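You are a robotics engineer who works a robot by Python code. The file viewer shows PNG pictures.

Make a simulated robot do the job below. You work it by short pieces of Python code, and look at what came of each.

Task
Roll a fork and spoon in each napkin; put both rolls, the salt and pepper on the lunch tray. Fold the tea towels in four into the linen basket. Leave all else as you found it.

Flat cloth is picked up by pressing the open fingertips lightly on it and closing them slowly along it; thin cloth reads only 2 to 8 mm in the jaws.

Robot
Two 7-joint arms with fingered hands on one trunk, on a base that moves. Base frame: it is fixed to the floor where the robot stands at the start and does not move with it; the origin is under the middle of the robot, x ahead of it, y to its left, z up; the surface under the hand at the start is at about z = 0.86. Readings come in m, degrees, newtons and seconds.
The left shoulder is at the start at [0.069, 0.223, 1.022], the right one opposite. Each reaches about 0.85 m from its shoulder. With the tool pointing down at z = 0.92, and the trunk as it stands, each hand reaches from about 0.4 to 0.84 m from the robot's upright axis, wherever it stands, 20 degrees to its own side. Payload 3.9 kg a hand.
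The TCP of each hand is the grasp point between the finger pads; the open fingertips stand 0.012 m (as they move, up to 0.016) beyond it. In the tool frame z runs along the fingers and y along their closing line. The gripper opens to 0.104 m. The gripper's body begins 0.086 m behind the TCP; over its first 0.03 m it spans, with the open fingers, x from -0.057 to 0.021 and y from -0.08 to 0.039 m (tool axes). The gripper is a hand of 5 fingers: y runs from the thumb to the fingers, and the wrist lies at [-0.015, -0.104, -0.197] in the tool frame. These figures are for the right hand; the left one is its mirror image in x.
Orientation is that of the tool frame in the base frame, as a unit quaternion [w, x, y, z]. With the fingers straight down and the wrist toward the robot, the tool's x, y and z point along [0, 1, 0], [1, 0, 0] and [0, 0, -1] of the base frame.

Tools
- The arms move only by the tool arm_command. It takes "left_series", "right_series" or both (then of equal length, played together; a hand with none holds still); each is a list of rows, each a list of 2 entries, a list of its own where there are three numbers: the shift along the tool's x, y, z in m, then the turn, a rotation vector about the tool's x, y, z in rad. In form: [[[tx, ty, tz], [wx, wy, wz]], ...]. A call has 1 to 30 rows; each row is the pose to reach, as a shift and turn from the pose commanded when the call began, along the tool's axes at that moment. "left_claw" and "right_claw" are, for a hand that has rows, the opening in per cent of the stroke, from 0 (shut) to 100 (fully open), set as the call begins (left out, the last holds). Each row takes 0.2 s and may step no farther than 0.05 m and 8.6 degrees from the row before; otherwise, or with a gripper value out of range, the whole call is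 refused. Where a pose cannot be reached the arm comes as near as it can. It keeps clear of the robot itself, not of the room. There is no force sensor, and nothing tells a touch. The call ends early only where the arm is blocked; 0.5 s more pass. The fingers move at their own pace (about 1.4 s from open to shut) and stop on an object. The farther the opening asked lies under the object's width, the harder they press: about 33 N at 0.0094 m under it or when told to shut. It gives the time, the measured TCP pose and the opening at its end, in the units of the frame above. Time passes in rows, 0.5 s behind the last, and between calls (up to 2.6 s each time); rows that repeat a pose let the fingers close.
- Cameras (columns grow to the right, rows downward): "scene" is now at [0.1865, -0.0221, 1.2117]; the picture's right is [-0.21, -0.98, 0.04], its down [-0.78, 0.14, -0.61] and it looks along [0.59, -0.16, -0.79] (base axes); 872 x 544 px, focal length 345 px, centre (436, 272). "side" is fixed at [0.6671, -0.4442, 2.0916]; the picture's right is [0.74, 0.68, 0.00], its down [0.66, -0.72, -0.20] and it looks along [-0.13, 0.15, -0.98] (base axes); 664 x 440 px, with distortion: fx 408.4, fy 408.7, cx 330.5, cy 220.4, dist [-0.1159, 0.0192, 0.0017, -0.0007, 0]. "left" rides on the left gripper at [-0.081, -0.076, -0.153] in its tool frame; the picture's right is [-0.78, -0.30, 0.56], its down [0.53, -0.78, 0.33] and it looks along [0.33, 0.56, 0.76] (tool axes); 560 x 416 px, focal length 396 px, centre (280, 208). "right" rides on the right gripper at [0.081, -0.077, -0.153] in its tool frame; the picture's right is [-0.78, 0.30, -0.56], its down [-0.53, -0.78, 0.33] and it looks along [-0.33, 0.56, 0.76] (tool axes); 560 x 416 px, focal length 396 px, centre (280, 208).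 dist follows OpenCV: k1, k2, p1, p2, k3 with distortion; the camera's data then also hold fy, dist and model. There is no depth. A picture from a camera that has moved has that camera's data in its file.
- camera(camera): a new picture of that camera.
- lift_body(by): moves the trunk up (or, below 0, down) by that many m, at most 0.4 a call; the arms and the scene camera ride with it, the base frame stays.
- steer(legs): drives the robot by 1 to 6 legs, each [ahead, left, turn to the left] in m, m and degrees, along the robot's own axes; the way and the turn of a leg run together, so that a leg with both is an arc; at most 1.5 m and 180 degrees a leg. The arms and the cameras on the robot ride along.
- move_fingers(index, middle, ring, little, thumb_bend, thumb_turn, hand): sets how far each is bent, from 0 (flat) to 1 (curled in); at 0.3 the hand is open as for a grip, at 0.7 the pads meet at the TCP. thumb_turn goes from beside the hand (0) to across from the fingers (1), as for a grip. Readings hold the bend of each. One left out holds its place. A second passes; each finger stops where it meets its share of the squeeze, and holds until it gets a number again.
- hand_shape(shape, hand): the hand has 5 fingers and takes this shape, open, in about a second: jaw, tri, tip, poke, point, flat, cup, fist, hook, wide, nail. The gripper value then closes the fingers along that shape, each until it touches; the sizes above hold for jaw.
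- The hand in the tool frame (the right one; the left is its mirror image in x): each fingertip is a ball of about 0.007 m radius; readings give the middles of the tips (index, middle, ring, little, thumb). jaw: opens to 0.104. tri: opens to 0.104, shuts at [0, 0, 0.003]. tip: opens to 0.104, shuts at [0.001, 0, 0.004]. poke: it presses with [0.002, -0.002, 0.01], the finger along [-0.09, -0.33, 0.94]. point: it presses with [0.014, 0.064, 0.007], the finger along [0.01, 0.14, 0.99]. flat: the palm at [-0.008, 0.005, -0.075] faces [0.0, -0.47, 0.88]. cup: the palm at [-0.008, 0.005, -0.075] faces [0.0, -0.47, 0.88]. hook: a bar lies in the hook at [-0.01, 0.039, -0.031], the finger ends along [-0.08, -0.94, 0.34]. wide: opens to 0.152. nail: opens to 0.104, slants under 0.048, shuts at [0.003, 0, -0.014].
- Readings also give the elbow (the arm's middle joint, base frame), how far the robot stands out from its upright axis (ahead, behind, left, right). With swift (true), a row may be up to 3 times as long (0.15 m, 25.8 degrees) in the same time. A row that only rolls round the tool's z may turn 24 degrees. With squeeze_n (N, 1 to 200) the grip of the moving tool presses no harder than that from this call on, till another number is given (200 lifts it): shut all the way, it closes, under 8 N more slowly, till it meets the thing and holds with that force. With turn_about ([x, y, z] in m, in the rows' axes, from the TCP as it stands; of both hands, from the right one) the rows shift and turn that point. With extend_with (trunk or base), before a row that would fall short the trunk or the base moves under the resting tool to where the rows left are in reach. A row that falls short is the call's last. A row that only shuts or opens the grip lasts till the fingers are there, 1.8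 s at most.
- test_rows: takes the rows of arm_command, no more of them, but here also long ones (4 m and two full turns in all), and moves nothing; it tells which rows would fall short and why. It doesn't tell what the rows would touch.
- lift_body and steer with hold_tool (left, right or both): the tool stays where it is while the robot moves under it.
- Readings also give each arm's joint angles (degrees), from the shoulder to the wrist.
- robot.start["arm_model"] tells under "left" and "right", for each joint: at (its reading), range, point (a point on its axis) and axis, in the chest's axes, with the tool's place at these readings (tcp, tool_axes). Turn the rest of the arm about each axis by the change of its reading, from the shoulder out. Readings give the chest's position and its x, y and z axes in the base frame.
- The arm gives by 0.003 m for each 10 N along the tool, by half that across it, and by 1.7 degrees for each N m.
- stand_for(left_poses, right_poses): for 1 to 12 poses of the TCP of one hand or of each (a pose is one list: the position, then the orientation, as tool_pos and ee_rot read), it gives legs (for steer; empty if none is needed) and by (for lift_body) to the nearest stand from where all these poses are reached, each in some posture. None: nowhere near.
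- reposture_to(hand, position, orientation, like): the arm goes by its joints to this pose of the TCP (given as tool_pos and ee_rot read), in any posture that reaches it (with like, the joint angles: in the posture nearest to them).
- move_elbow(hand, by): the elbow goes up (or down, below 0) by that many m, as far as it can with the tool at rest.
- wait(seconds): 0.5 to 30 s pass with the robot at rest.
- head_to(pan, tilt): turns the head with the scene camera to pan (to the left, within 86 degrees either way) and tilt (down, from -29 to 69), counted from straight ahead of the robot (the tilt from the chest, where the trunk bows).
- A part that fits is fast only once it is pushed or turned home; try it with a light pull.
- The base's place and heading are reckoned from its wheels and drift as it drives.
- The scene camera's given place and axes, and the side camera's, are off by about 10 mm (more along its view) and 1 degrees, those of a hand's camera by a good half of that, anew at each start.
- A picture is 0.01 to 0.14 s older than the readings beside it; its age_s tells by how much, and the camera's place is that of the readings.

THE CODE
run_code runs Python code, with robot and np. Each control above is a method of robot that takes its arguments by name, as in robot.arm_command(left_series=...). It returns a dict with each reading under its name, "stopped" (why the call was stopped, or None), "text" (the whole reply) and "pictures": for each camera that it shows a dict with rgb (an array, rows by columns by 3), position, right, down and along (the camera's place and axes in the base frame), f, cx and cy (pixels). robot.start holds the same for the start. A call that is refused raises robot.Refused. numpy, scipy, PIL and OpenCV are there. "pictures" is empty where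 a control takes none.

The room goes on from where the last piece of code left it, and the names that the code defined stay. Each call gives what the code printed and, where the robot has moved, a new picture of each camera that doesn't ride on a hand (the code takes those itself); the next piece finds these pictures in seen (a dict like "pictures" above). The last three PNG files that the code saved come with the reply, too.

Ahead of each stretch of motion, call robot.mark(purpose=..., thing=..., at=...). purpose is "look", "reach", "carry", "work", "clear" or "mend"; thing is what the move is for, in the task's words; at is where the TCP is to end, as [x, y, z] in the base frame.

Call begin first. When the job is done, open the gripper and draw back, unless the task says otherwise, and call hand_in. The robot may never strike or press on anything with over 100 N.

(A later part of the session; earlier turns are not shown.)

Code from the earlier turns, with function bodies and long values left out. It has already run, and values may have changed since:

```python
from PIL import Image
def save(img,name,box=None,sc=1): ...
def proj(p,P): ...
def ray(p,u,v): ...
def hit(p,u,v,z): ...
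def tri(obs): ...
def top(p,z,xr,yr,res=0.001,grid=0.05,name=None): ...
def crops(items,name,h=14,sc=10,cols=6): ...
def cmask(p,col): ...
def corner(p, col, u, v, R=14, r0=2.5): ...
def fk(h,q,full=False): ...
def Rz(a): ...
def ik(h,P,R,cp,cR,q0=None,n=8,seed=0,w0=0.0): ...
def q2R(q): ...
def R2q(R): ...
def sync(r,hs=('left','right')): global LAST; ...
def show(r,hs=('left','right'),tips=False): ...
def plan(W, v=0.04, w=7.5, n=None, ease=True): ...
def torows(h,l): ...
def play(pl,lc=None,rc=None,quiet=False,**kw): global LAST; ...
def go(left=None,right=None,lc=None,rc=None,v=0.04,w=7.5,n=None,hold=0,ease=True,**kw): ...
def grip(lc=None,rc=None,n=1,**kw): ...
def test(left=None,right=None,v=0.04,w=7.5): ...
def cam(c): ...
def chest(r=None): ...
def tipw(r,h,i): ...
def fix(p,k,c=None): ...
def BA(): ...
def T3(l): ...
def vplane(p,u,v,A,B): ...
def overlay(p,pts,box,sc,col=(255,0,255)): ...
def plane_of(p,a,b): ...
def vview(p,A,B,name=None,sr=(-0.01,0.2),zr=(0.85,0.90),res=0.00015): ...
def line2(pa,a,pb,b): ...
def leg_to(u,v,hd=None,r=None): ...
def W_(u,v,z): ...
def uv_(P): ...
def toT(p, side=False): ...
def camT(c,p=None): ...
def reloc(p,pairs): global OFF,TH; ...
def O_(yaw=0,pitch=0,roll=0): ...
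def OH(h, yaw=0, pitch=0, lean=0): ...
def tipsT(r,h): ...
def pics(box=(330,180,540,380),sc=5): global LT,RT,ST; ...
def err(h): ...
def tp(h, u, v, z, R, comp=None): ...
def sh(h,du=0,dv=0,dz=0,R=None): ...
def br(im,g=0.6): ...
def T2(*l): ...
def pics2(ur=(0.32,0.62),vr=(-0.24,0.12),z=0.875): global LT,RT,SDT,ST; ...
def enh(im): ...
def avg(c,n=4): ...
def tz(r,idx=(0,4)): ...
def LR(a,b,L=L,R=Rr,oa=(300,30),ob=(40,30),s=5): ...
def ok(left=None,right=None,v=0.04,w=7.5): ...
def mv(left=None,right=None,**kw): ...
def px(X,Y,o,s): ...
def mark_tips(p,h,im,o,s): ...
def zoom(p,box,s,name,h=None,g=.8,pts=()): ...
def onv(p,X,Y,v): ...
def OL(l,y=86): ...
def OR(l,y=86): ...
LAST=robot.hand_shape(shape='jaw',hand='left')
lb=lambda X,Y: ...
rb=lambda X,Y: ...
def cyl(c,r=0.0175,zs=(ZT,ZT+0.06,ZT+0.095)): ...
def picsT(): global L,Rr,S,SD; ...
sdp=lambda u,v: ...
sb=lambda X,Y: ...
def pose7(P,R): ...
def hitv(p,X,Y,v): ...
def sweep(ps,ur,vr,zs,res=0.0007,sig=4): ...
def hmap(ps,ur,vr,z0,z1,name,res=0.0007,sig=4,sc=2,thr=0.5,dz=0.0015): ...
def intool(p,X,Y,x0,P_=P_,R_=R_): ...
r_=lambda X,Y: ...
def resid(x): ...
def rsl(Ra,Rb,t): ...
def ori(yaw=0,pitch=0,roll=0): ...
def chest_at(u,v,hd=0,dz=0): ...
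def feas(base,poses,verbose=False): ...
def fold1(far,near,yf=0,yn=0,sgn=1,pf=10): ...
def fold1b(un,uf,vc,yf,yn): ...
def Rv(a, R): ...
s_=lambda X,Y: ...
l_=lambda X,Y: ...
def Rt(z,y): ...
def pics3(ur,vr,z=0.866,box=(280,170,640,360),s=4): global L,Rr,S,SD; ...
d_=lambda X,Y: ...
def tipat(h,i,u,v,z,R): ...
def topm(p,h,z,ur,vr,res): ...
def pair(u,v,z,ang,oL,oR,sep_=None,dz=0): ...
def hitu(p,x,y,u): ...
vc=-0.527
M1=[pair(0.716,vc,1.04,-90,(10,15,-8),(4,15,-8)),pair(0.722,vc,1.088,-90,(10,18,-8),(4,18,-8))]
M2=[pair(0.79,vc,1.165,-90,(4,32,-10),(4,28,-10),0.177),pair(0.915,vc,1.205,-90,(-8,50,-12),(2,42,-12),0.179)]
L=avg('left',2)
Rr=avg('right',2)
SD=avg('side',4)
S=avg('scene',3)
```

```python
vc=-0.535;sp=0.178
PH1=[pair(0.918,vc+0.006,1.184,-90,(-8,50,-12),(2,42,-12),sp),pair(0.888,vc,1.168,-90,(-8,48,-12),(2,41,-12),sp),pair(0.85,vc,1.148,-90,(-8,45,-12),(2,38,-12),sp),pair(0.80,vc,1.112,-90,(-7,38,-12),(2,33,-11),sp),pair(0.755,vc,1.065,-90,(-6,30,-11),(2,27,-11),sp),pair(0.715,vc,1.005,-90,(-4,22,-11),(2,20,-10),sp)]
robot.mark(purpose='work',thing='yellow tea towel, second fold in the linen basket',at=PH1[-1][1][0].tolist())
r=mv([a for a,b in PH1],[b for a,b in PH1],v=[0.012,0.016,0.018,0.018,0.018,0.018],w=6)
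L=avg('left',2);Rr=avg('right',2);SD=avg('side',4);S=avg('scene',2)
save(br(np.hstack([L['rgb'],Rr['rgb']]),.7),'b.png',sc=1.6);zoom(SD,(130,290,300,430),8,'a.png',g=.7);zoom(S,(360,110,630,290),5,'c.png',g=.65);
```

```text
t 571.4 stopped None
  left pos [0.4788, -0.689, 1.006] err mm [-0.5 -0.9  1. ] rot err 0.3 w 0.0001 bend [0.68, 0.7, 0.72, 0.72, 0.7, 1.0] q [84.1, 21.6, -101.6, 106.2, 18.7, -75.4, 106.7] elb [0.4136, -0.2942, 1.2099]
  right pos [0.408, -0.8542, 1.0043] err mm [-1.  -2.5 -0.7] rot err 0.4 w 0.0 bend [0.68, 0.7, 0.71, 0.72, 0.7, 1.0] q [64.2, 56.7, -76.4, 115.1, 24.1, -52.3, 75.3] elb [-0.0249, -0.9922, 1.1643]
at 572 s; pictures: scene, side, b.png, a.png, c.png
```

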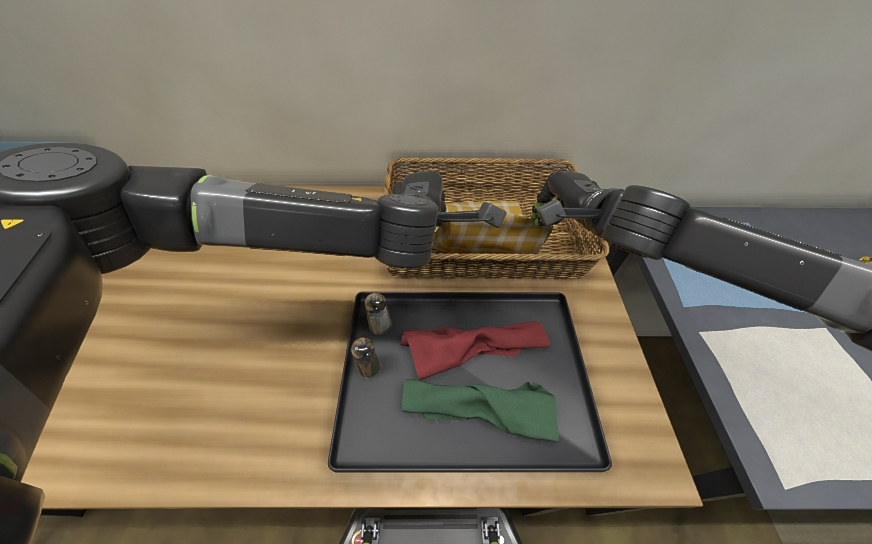

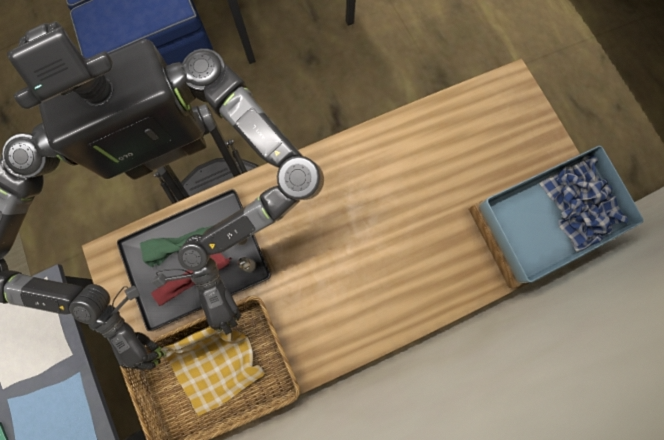

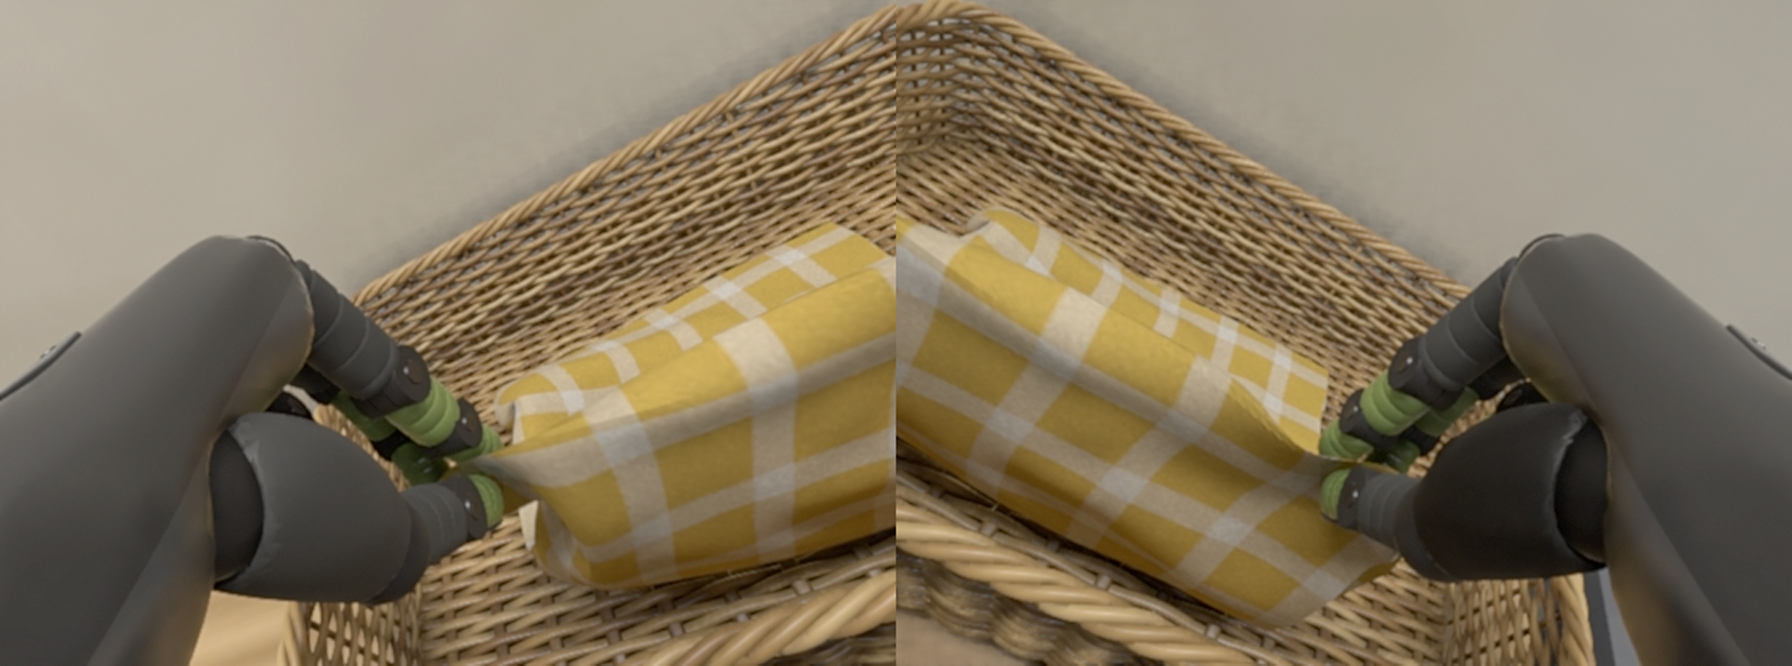

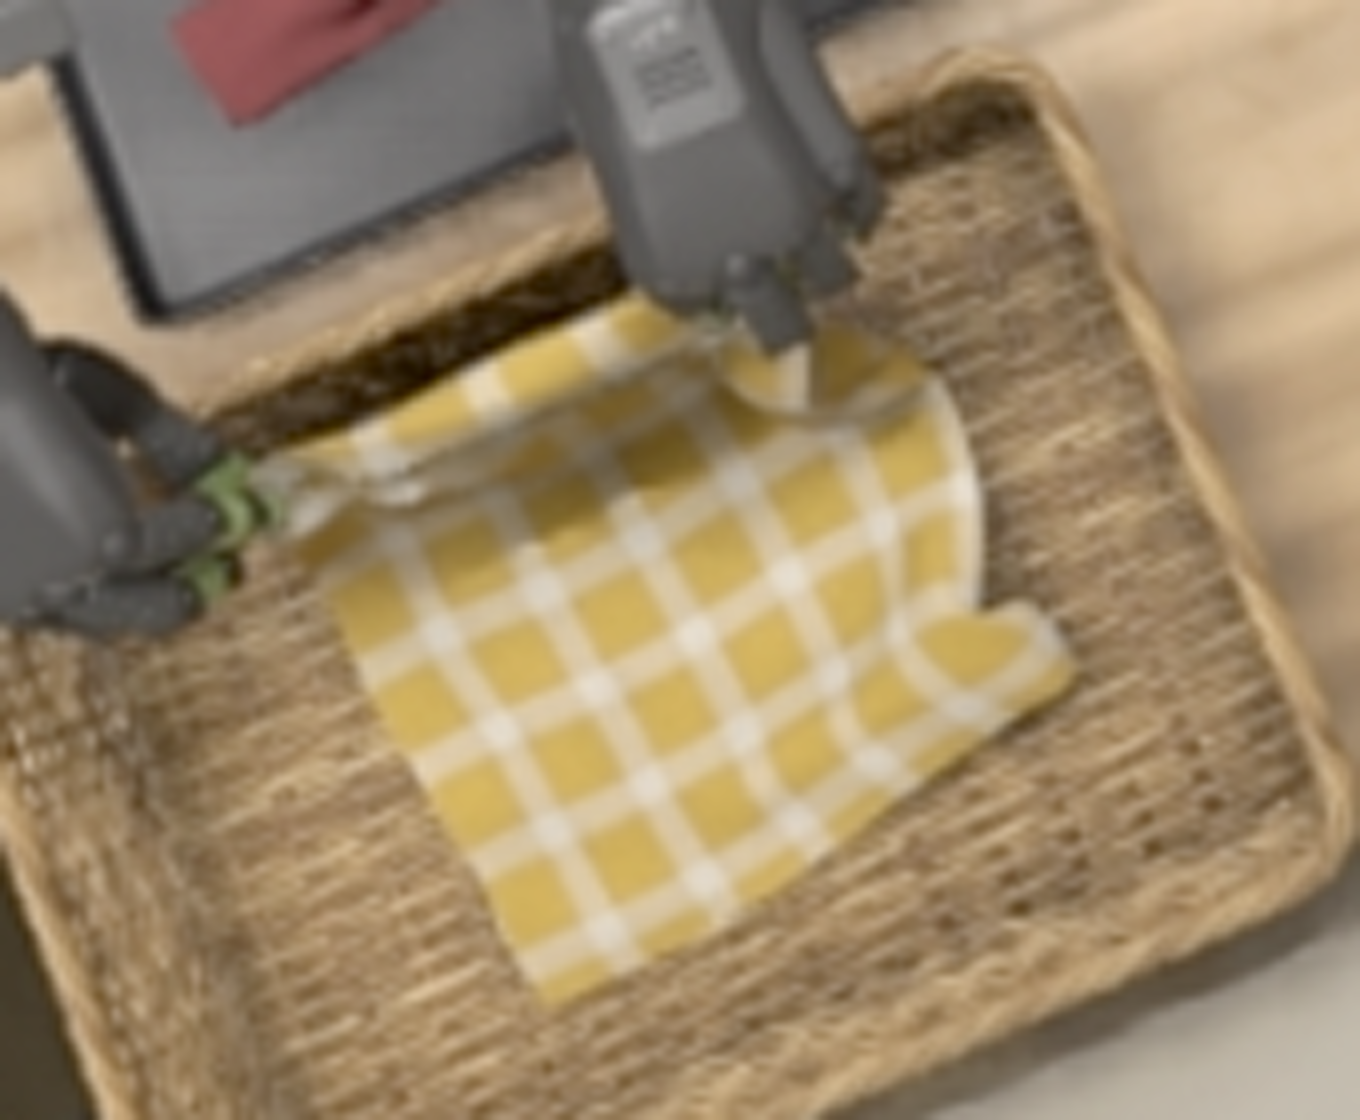

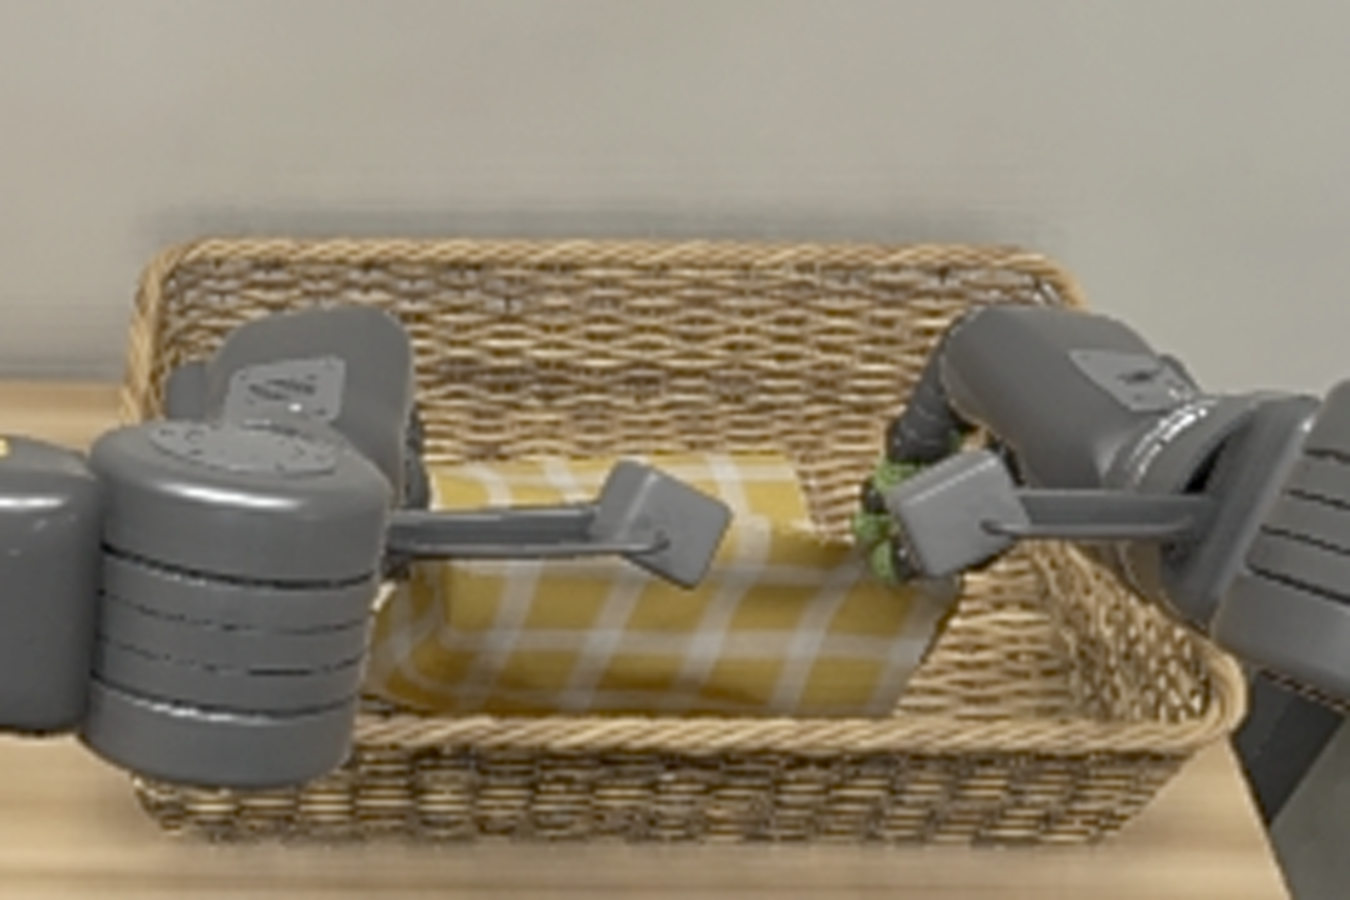

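```python
fr=T2((L,832/1.6,222/1.6),(Rr,(1328-896)/1.6,370/1.6));print(hit(SD,*px(550,1005,(130,290),8),0.874).round(3),hit(SD,*px(1078,665,(130,290),8),0.878).round(3))
print(hit(SD,*px(365,668,(130,290),8),0.874).round(3),hit(SD,*px(935,380,(130,290),8),0.885).round(3))
T2((L,793/1.6,258/1.6),(Rr,(1283-896)/1.6,362/1.6));T2((L,718/1.6,290/1.6),(Rr,(1226-896)/1.6,332/1.6))
a=top(SD,0.875,(0.66,1.0),(-0.78,-0.32),res=0.0005,grid=0.02);Image.fromarray(br(a,.8)).save('a.png')
```

```text
[ 0.9185 -0.6481  0.8688] [[-0.2, -0.4], [-0.2, 0.3]]
[ 0.915 -0.632  0.874] [ 0.88  -0.407  0.878]
[ 0.778 -0.65   0.874] [ 0.766 -0.414  0.885]
[ 0.9047 -0.6171  0.8675] [[-0.2, -0.3], [-0.2, 0.3]]
[ 0.9199 -0.5749  0.8552] [[0.2, 0.5], [0.2, -0.4]]
at 572 s; pictures: a.png
```

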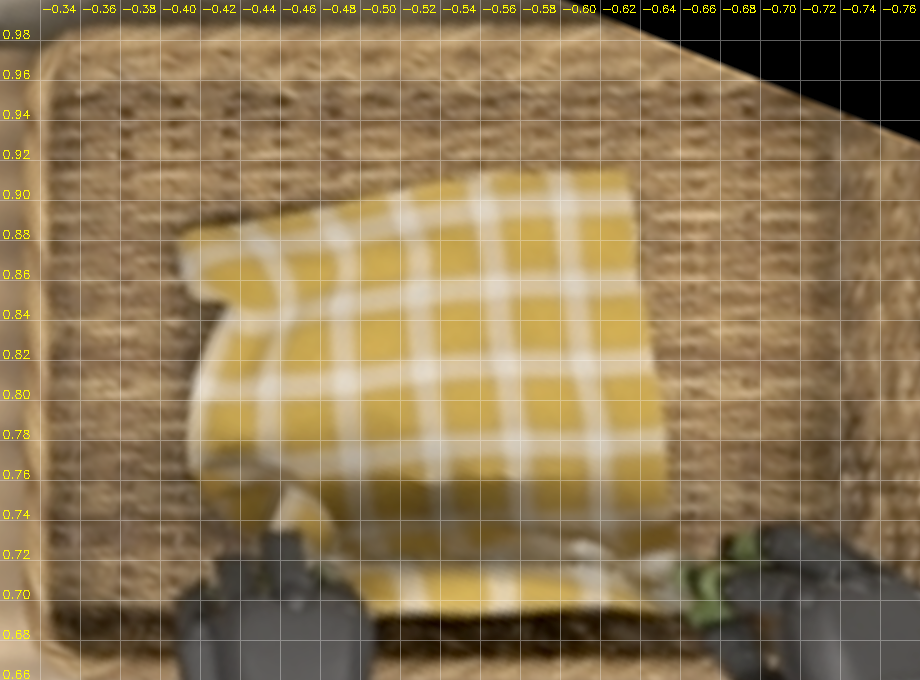

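```python
PH2=[pair(0.715,-0.535,0.978,-89,(-2,17,-10),(3,15,-10),sp),pair(0.745,-0.535,0.953,-87,(0,12,-9),(5,11,-9),sp),pair(0.795,-0.534,0.93,-85,(0,8,-8),(7,7,-8),sp),pair(0.835,-0.533,0.912,-83.5,(0,6,-7),(8,5,-7),sp),pair(0.852,-0.533,0.898,-82.6,(0,5,-6),(9,4,-6),sp)]
robot.mark(purpose='work',thing='yellow tea towel, second fold in the linen basket',at=PH2[-1][1][0].tolist())
r=mv([a for a,b in PH2],[b for a,b in PH2],v=[0.014,0.018,0.018,0.016,0.012],w=6)
L=avg('left',2);Rr=avg('right',2);SD=avg('side',4);S=avg('scene',2)
save(br(np.hstack([L['rgb'],Rr['rgb']]),.7),'b.png',sc=1.6);zoom(SD,(130,290,300,430),8,'a.png',g=.7);zoom(S,(360,110,630,290),5,'c.png',g=.65);
```

```text
t 574.9 stopped None
  left pos [0.5936, -0.7378, 0.899] err mm [-1.6 -1.2  1. ] rot err 0.4 w 0.0001 bend [0.68, 0.7, 0.72, 0.72, 0.7, 1.0] q [77.7, 4.7, -100.8, 51.8, 48.7, -45.6, 70.8] elb [0.3839, -0.3881, 1.1746]
  right pos [0.5471, -0.9097, 0.8976] err mm [ 0.6 -1.9 -0.4] rot err 0.1 w 0.0 bend [0.68, 0.7, 0.71, 0.72, 0.7, 1.0] q [71.3, 26.8, -83.5, 52.6, 66.8, -37.4, 25.4] elb [0.1251, -0.911, 1.154]
at 575 s; pictures: scene, side, b.png, a.png, c.png
```

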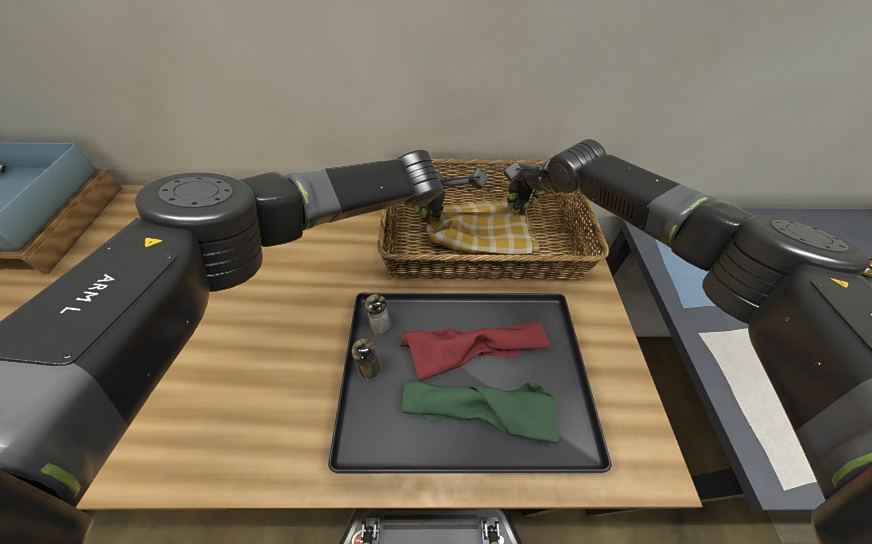

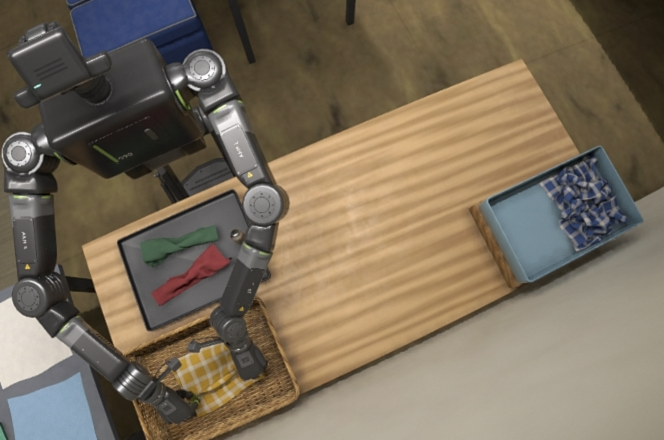

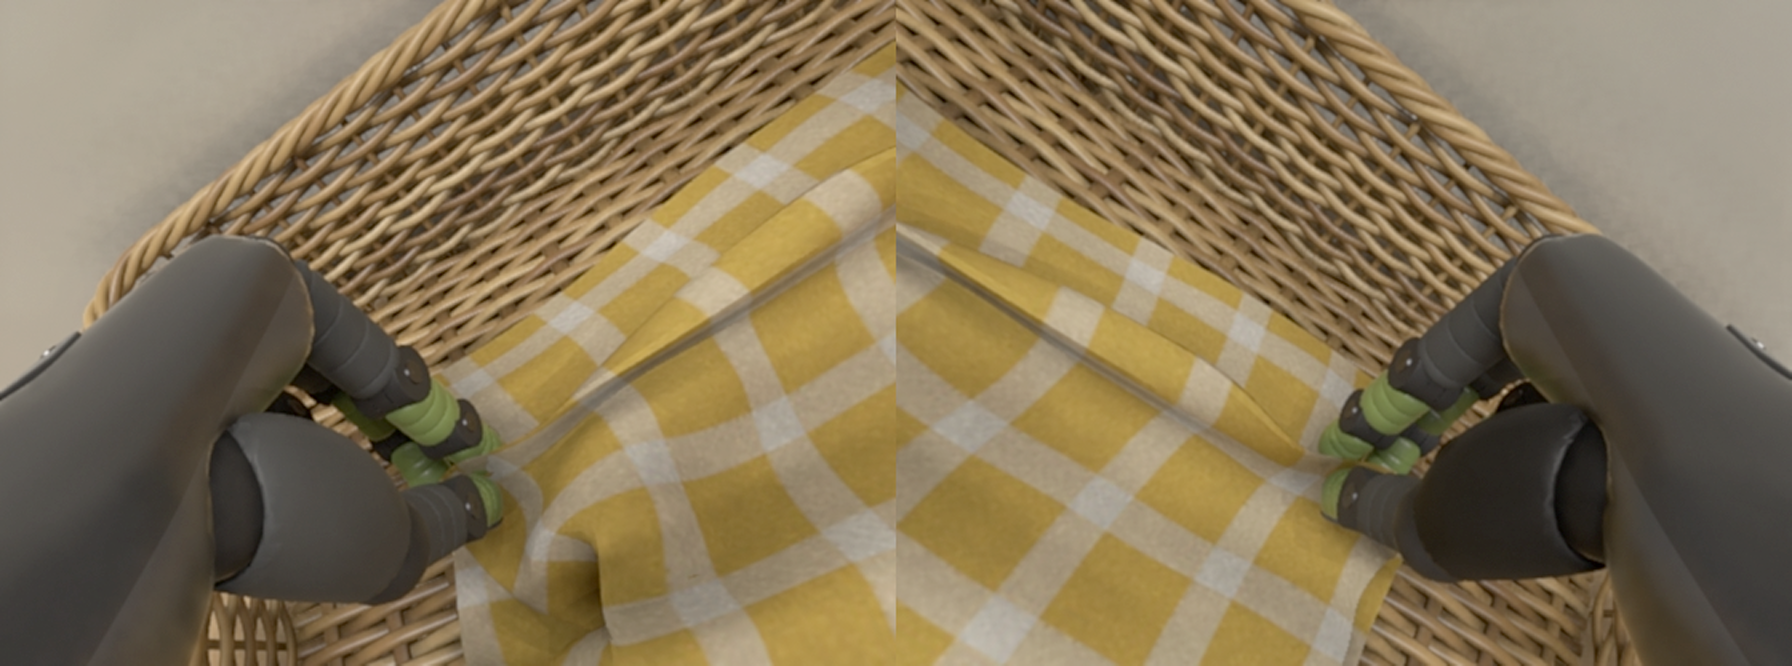

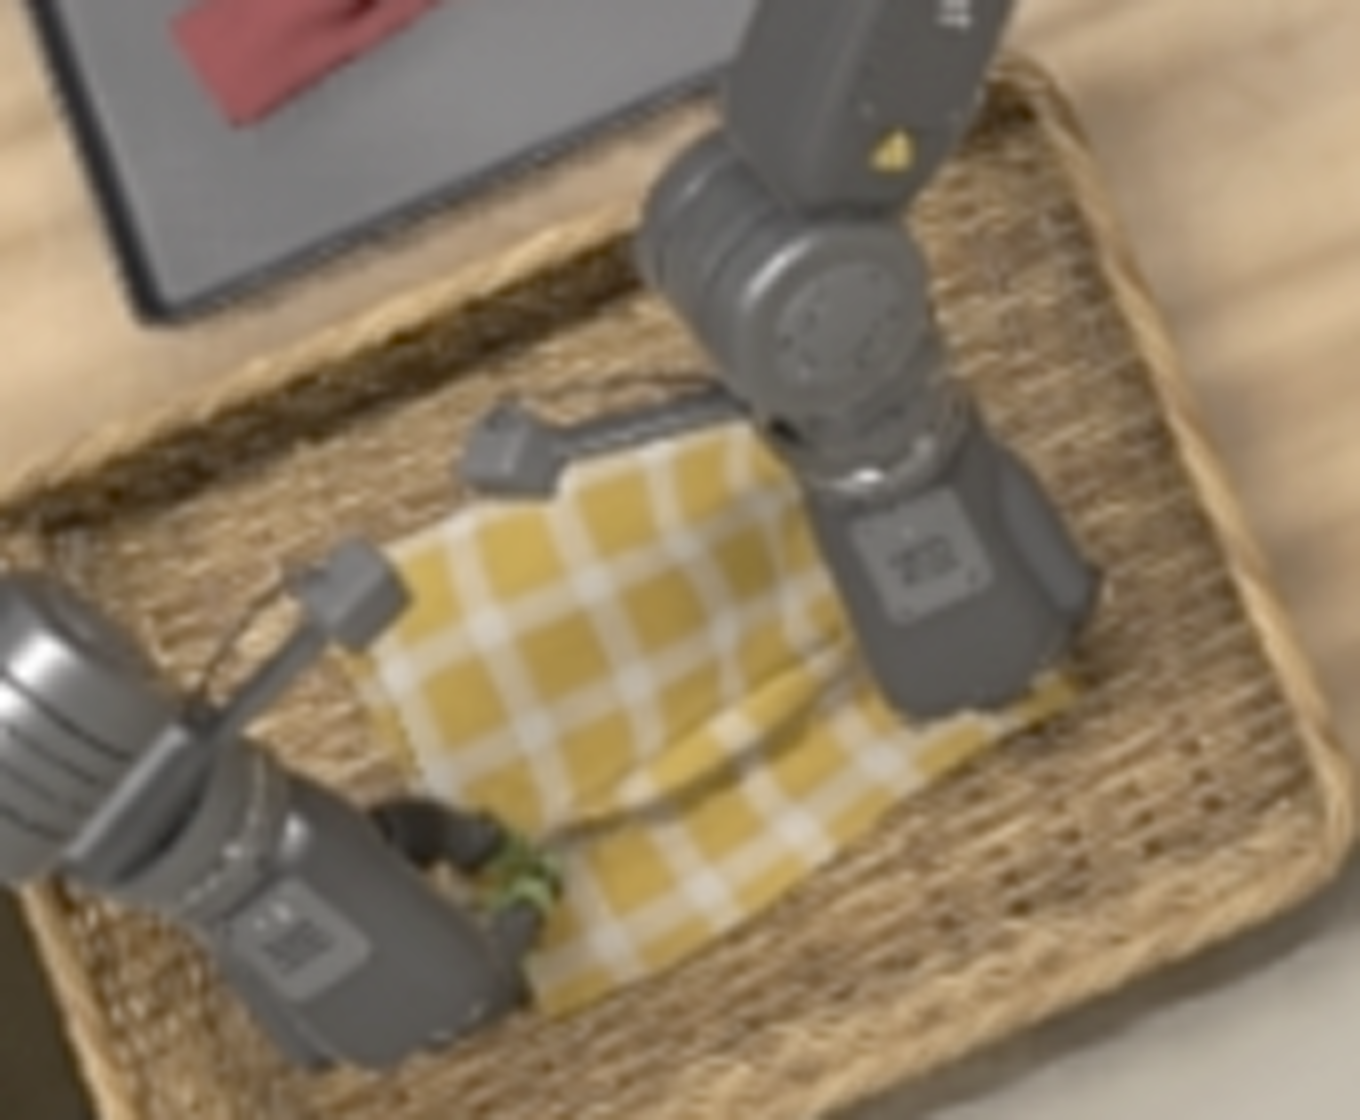

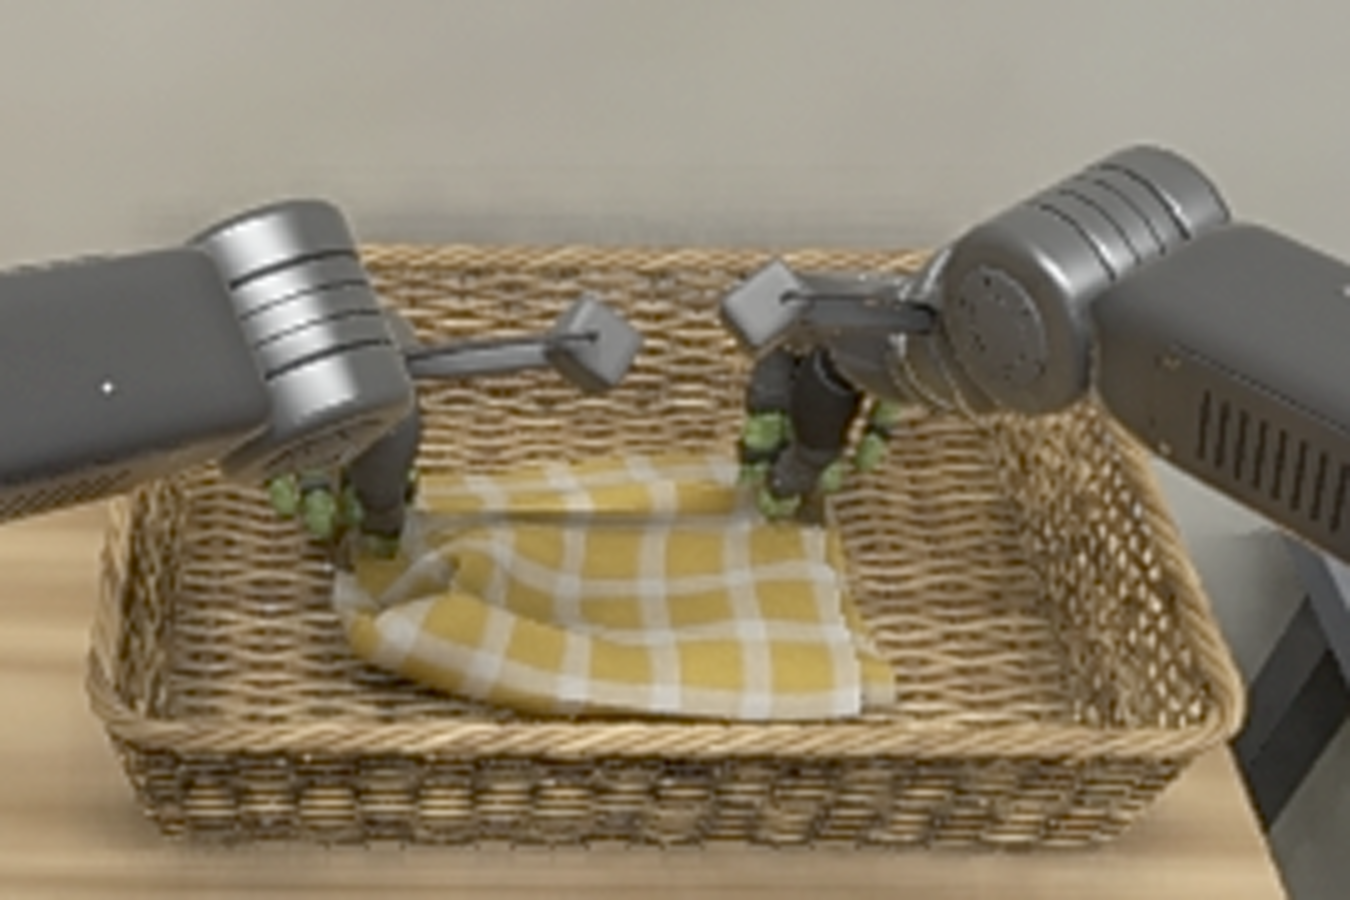

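```python
r=mv([sh('left',0.016,0.002,-0.001)],[sh('right',0.007,0,-0.003)],v=0.006,quiet=True)
robot.mark(purpose='clear',thing='yellow tea towel',at=W_(0.84,-0.63,1.02).tolist())
pf=((.003,0),(.008,0.001),(.013,0.003),(.016,.008),(.016,.018))
r=play({'left':[sh('left',a_,0,b_) for a_,b_ in pf],'right':[sh('right',a_,0,b_) for a_,b_ in pf]},42,42,quiet=True)
r=mv([sh('left',-0.004,0.003,0.035),(W_(0.80,-0.40,1.03),OH('left',5,15,-6))],[sh('right',-0.004,-0.003,0.035),(W_(0.80,-0.665,1.03),OH('right',5,15,-6))],v=[0.016,0.03],quiet=True)
L=avg('left',2);Rr=avg('right',2);SD=avg('side',4);S=avg('scene',2)
save(br(np.hstack([L['rgb'],Rr['rgb']]),.7),'b.png',sc=1.6);zoom(SD,(130,290,300,430),8,'a.png',g=.7);zoom(S,(360,110,630,290),5,'c.png',g=.65);
```

```text
at 580 s; pictures: scene, side, b.png, a.png, c.png
```

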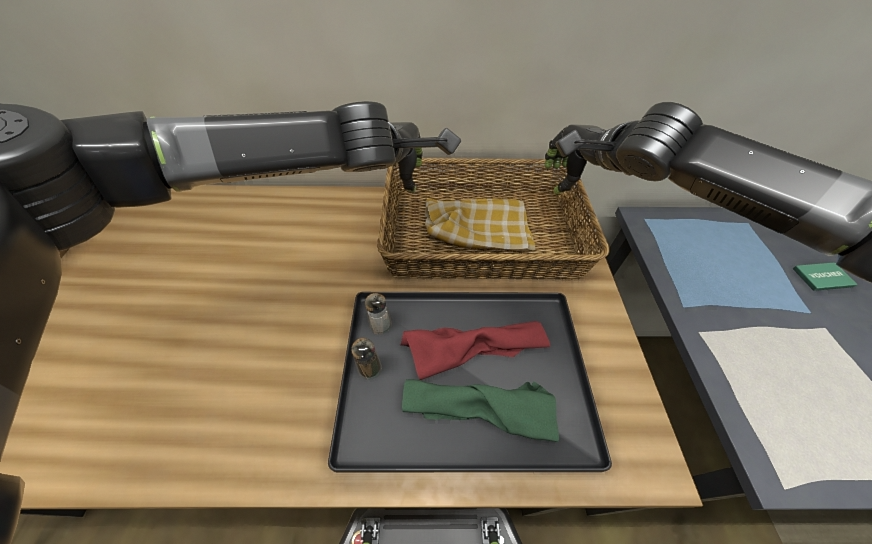

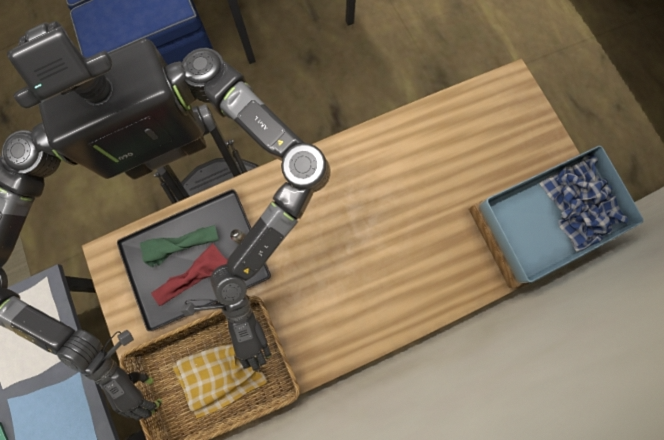

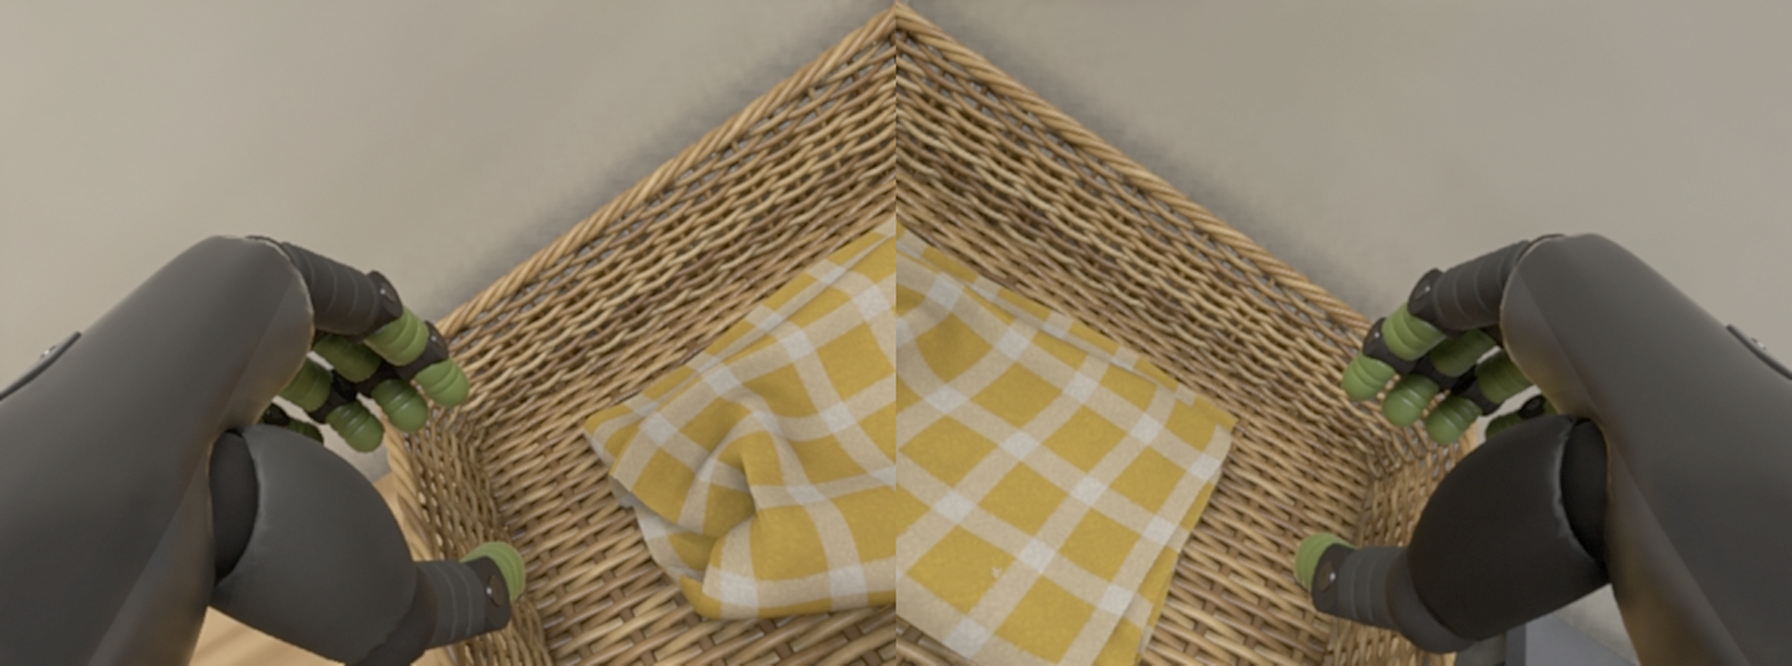

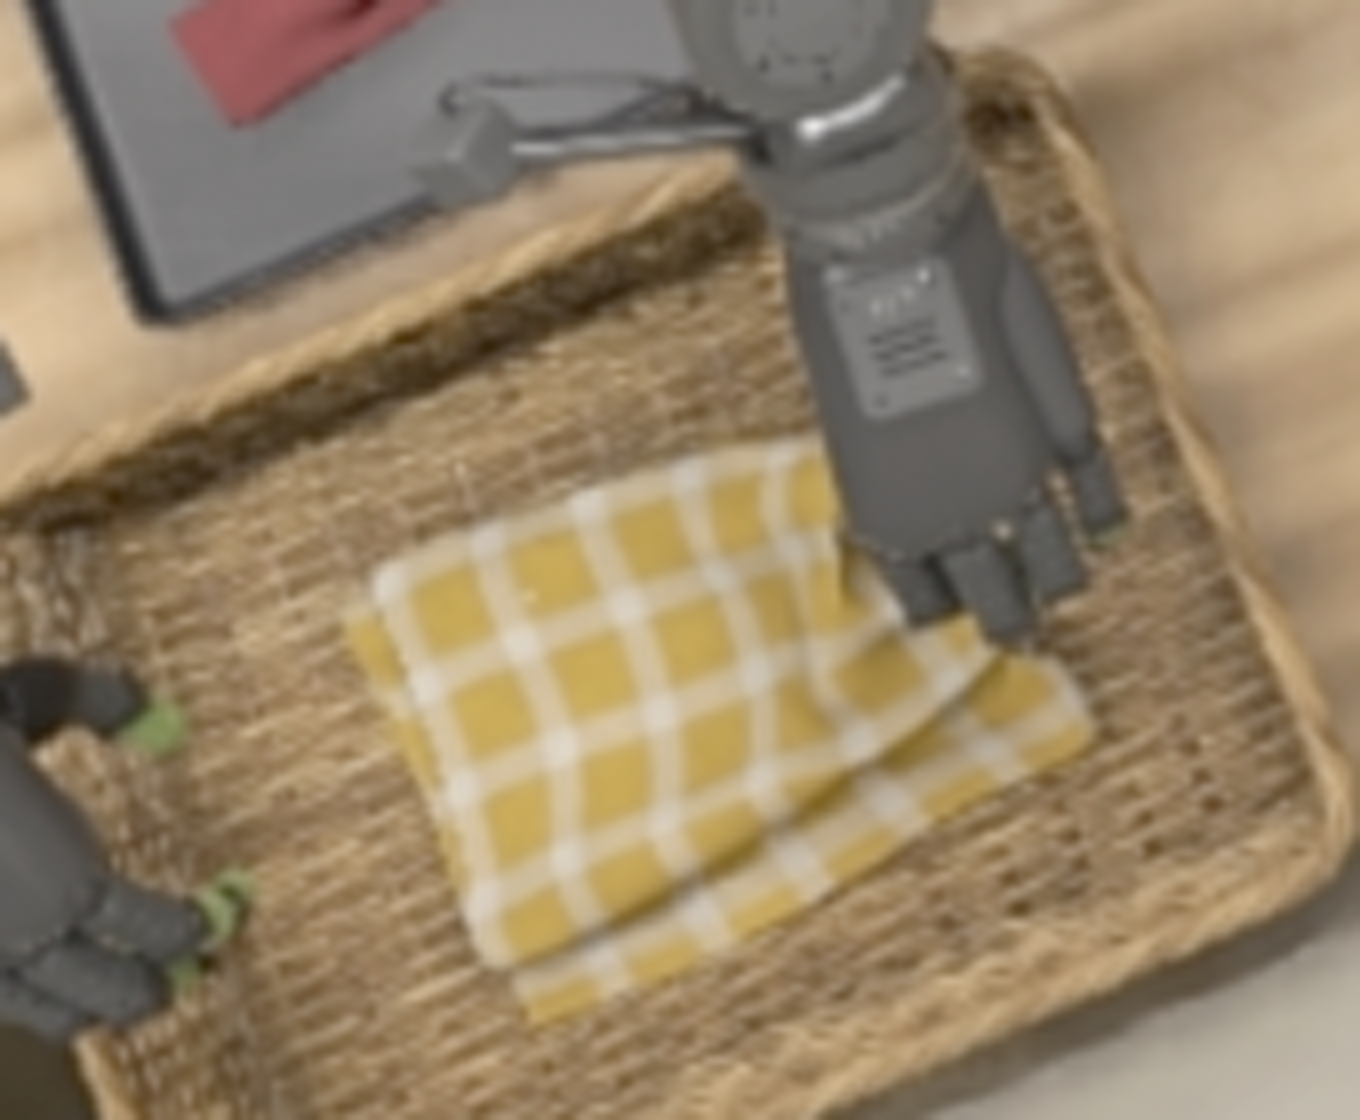

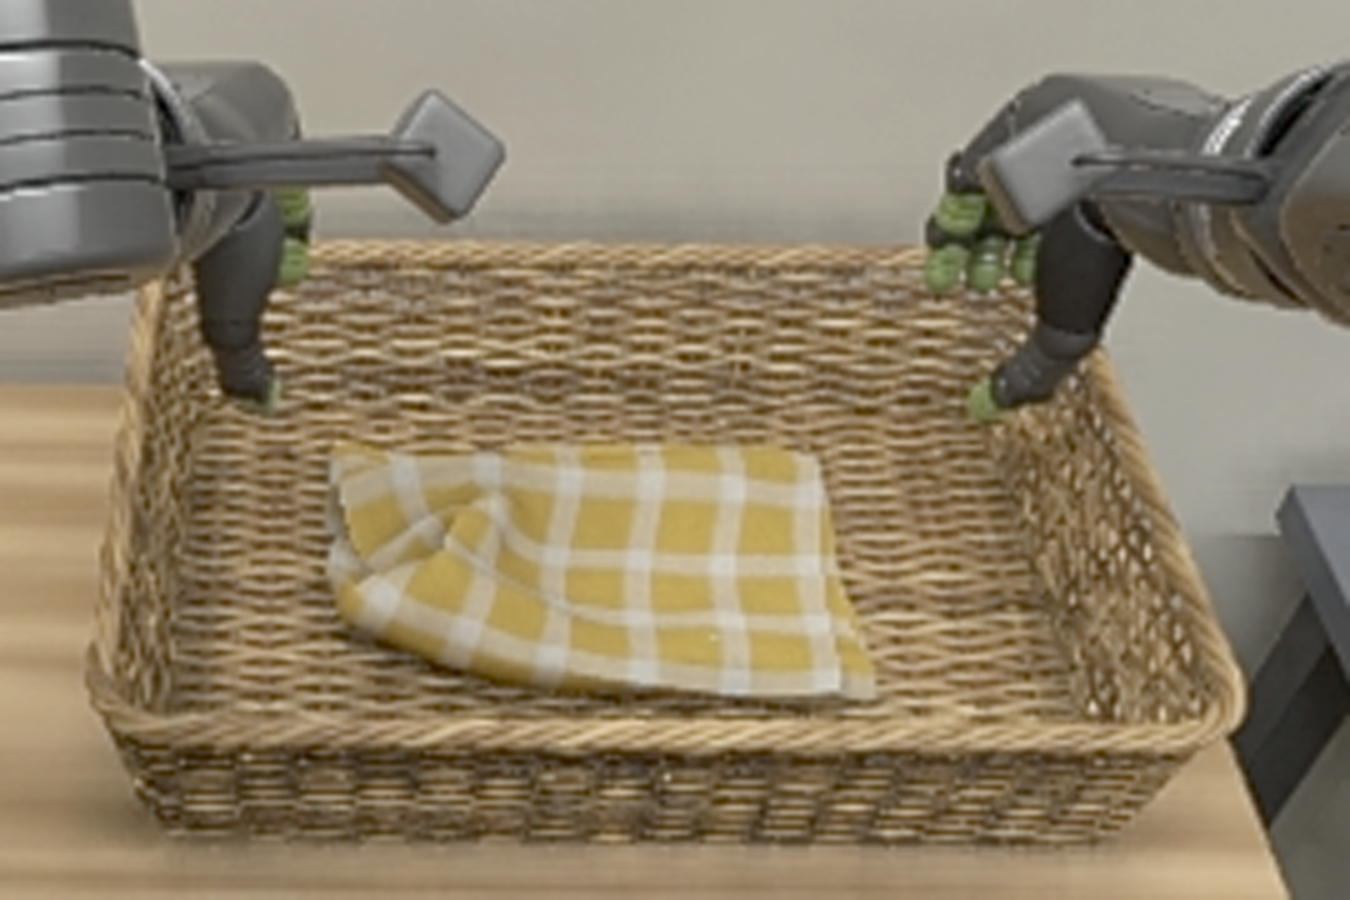

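```python
L=avg('left',3);Rr=avg('right',3);SD=avg('side',5);S=avg('scene',5)
zoom(L,(330,130,560,416),4,'b.png',g=.7);zoom(S,(415,185,545,260),10,'c.png',g=.65)
a=top(SD,0.885,(0.70,0.96),(-0.70,-0.36),res=0.0004,grid=0.02);b=top(S,0.885,(0.70,0.96),(-0.70,-0.36),res=0.0004,grid=0.02);Image.fromarray(br(np.hstack([a,b]),.8)).save('a.png')
```

```text
at 580 s; pictures: b.png, c.png, a.png
```

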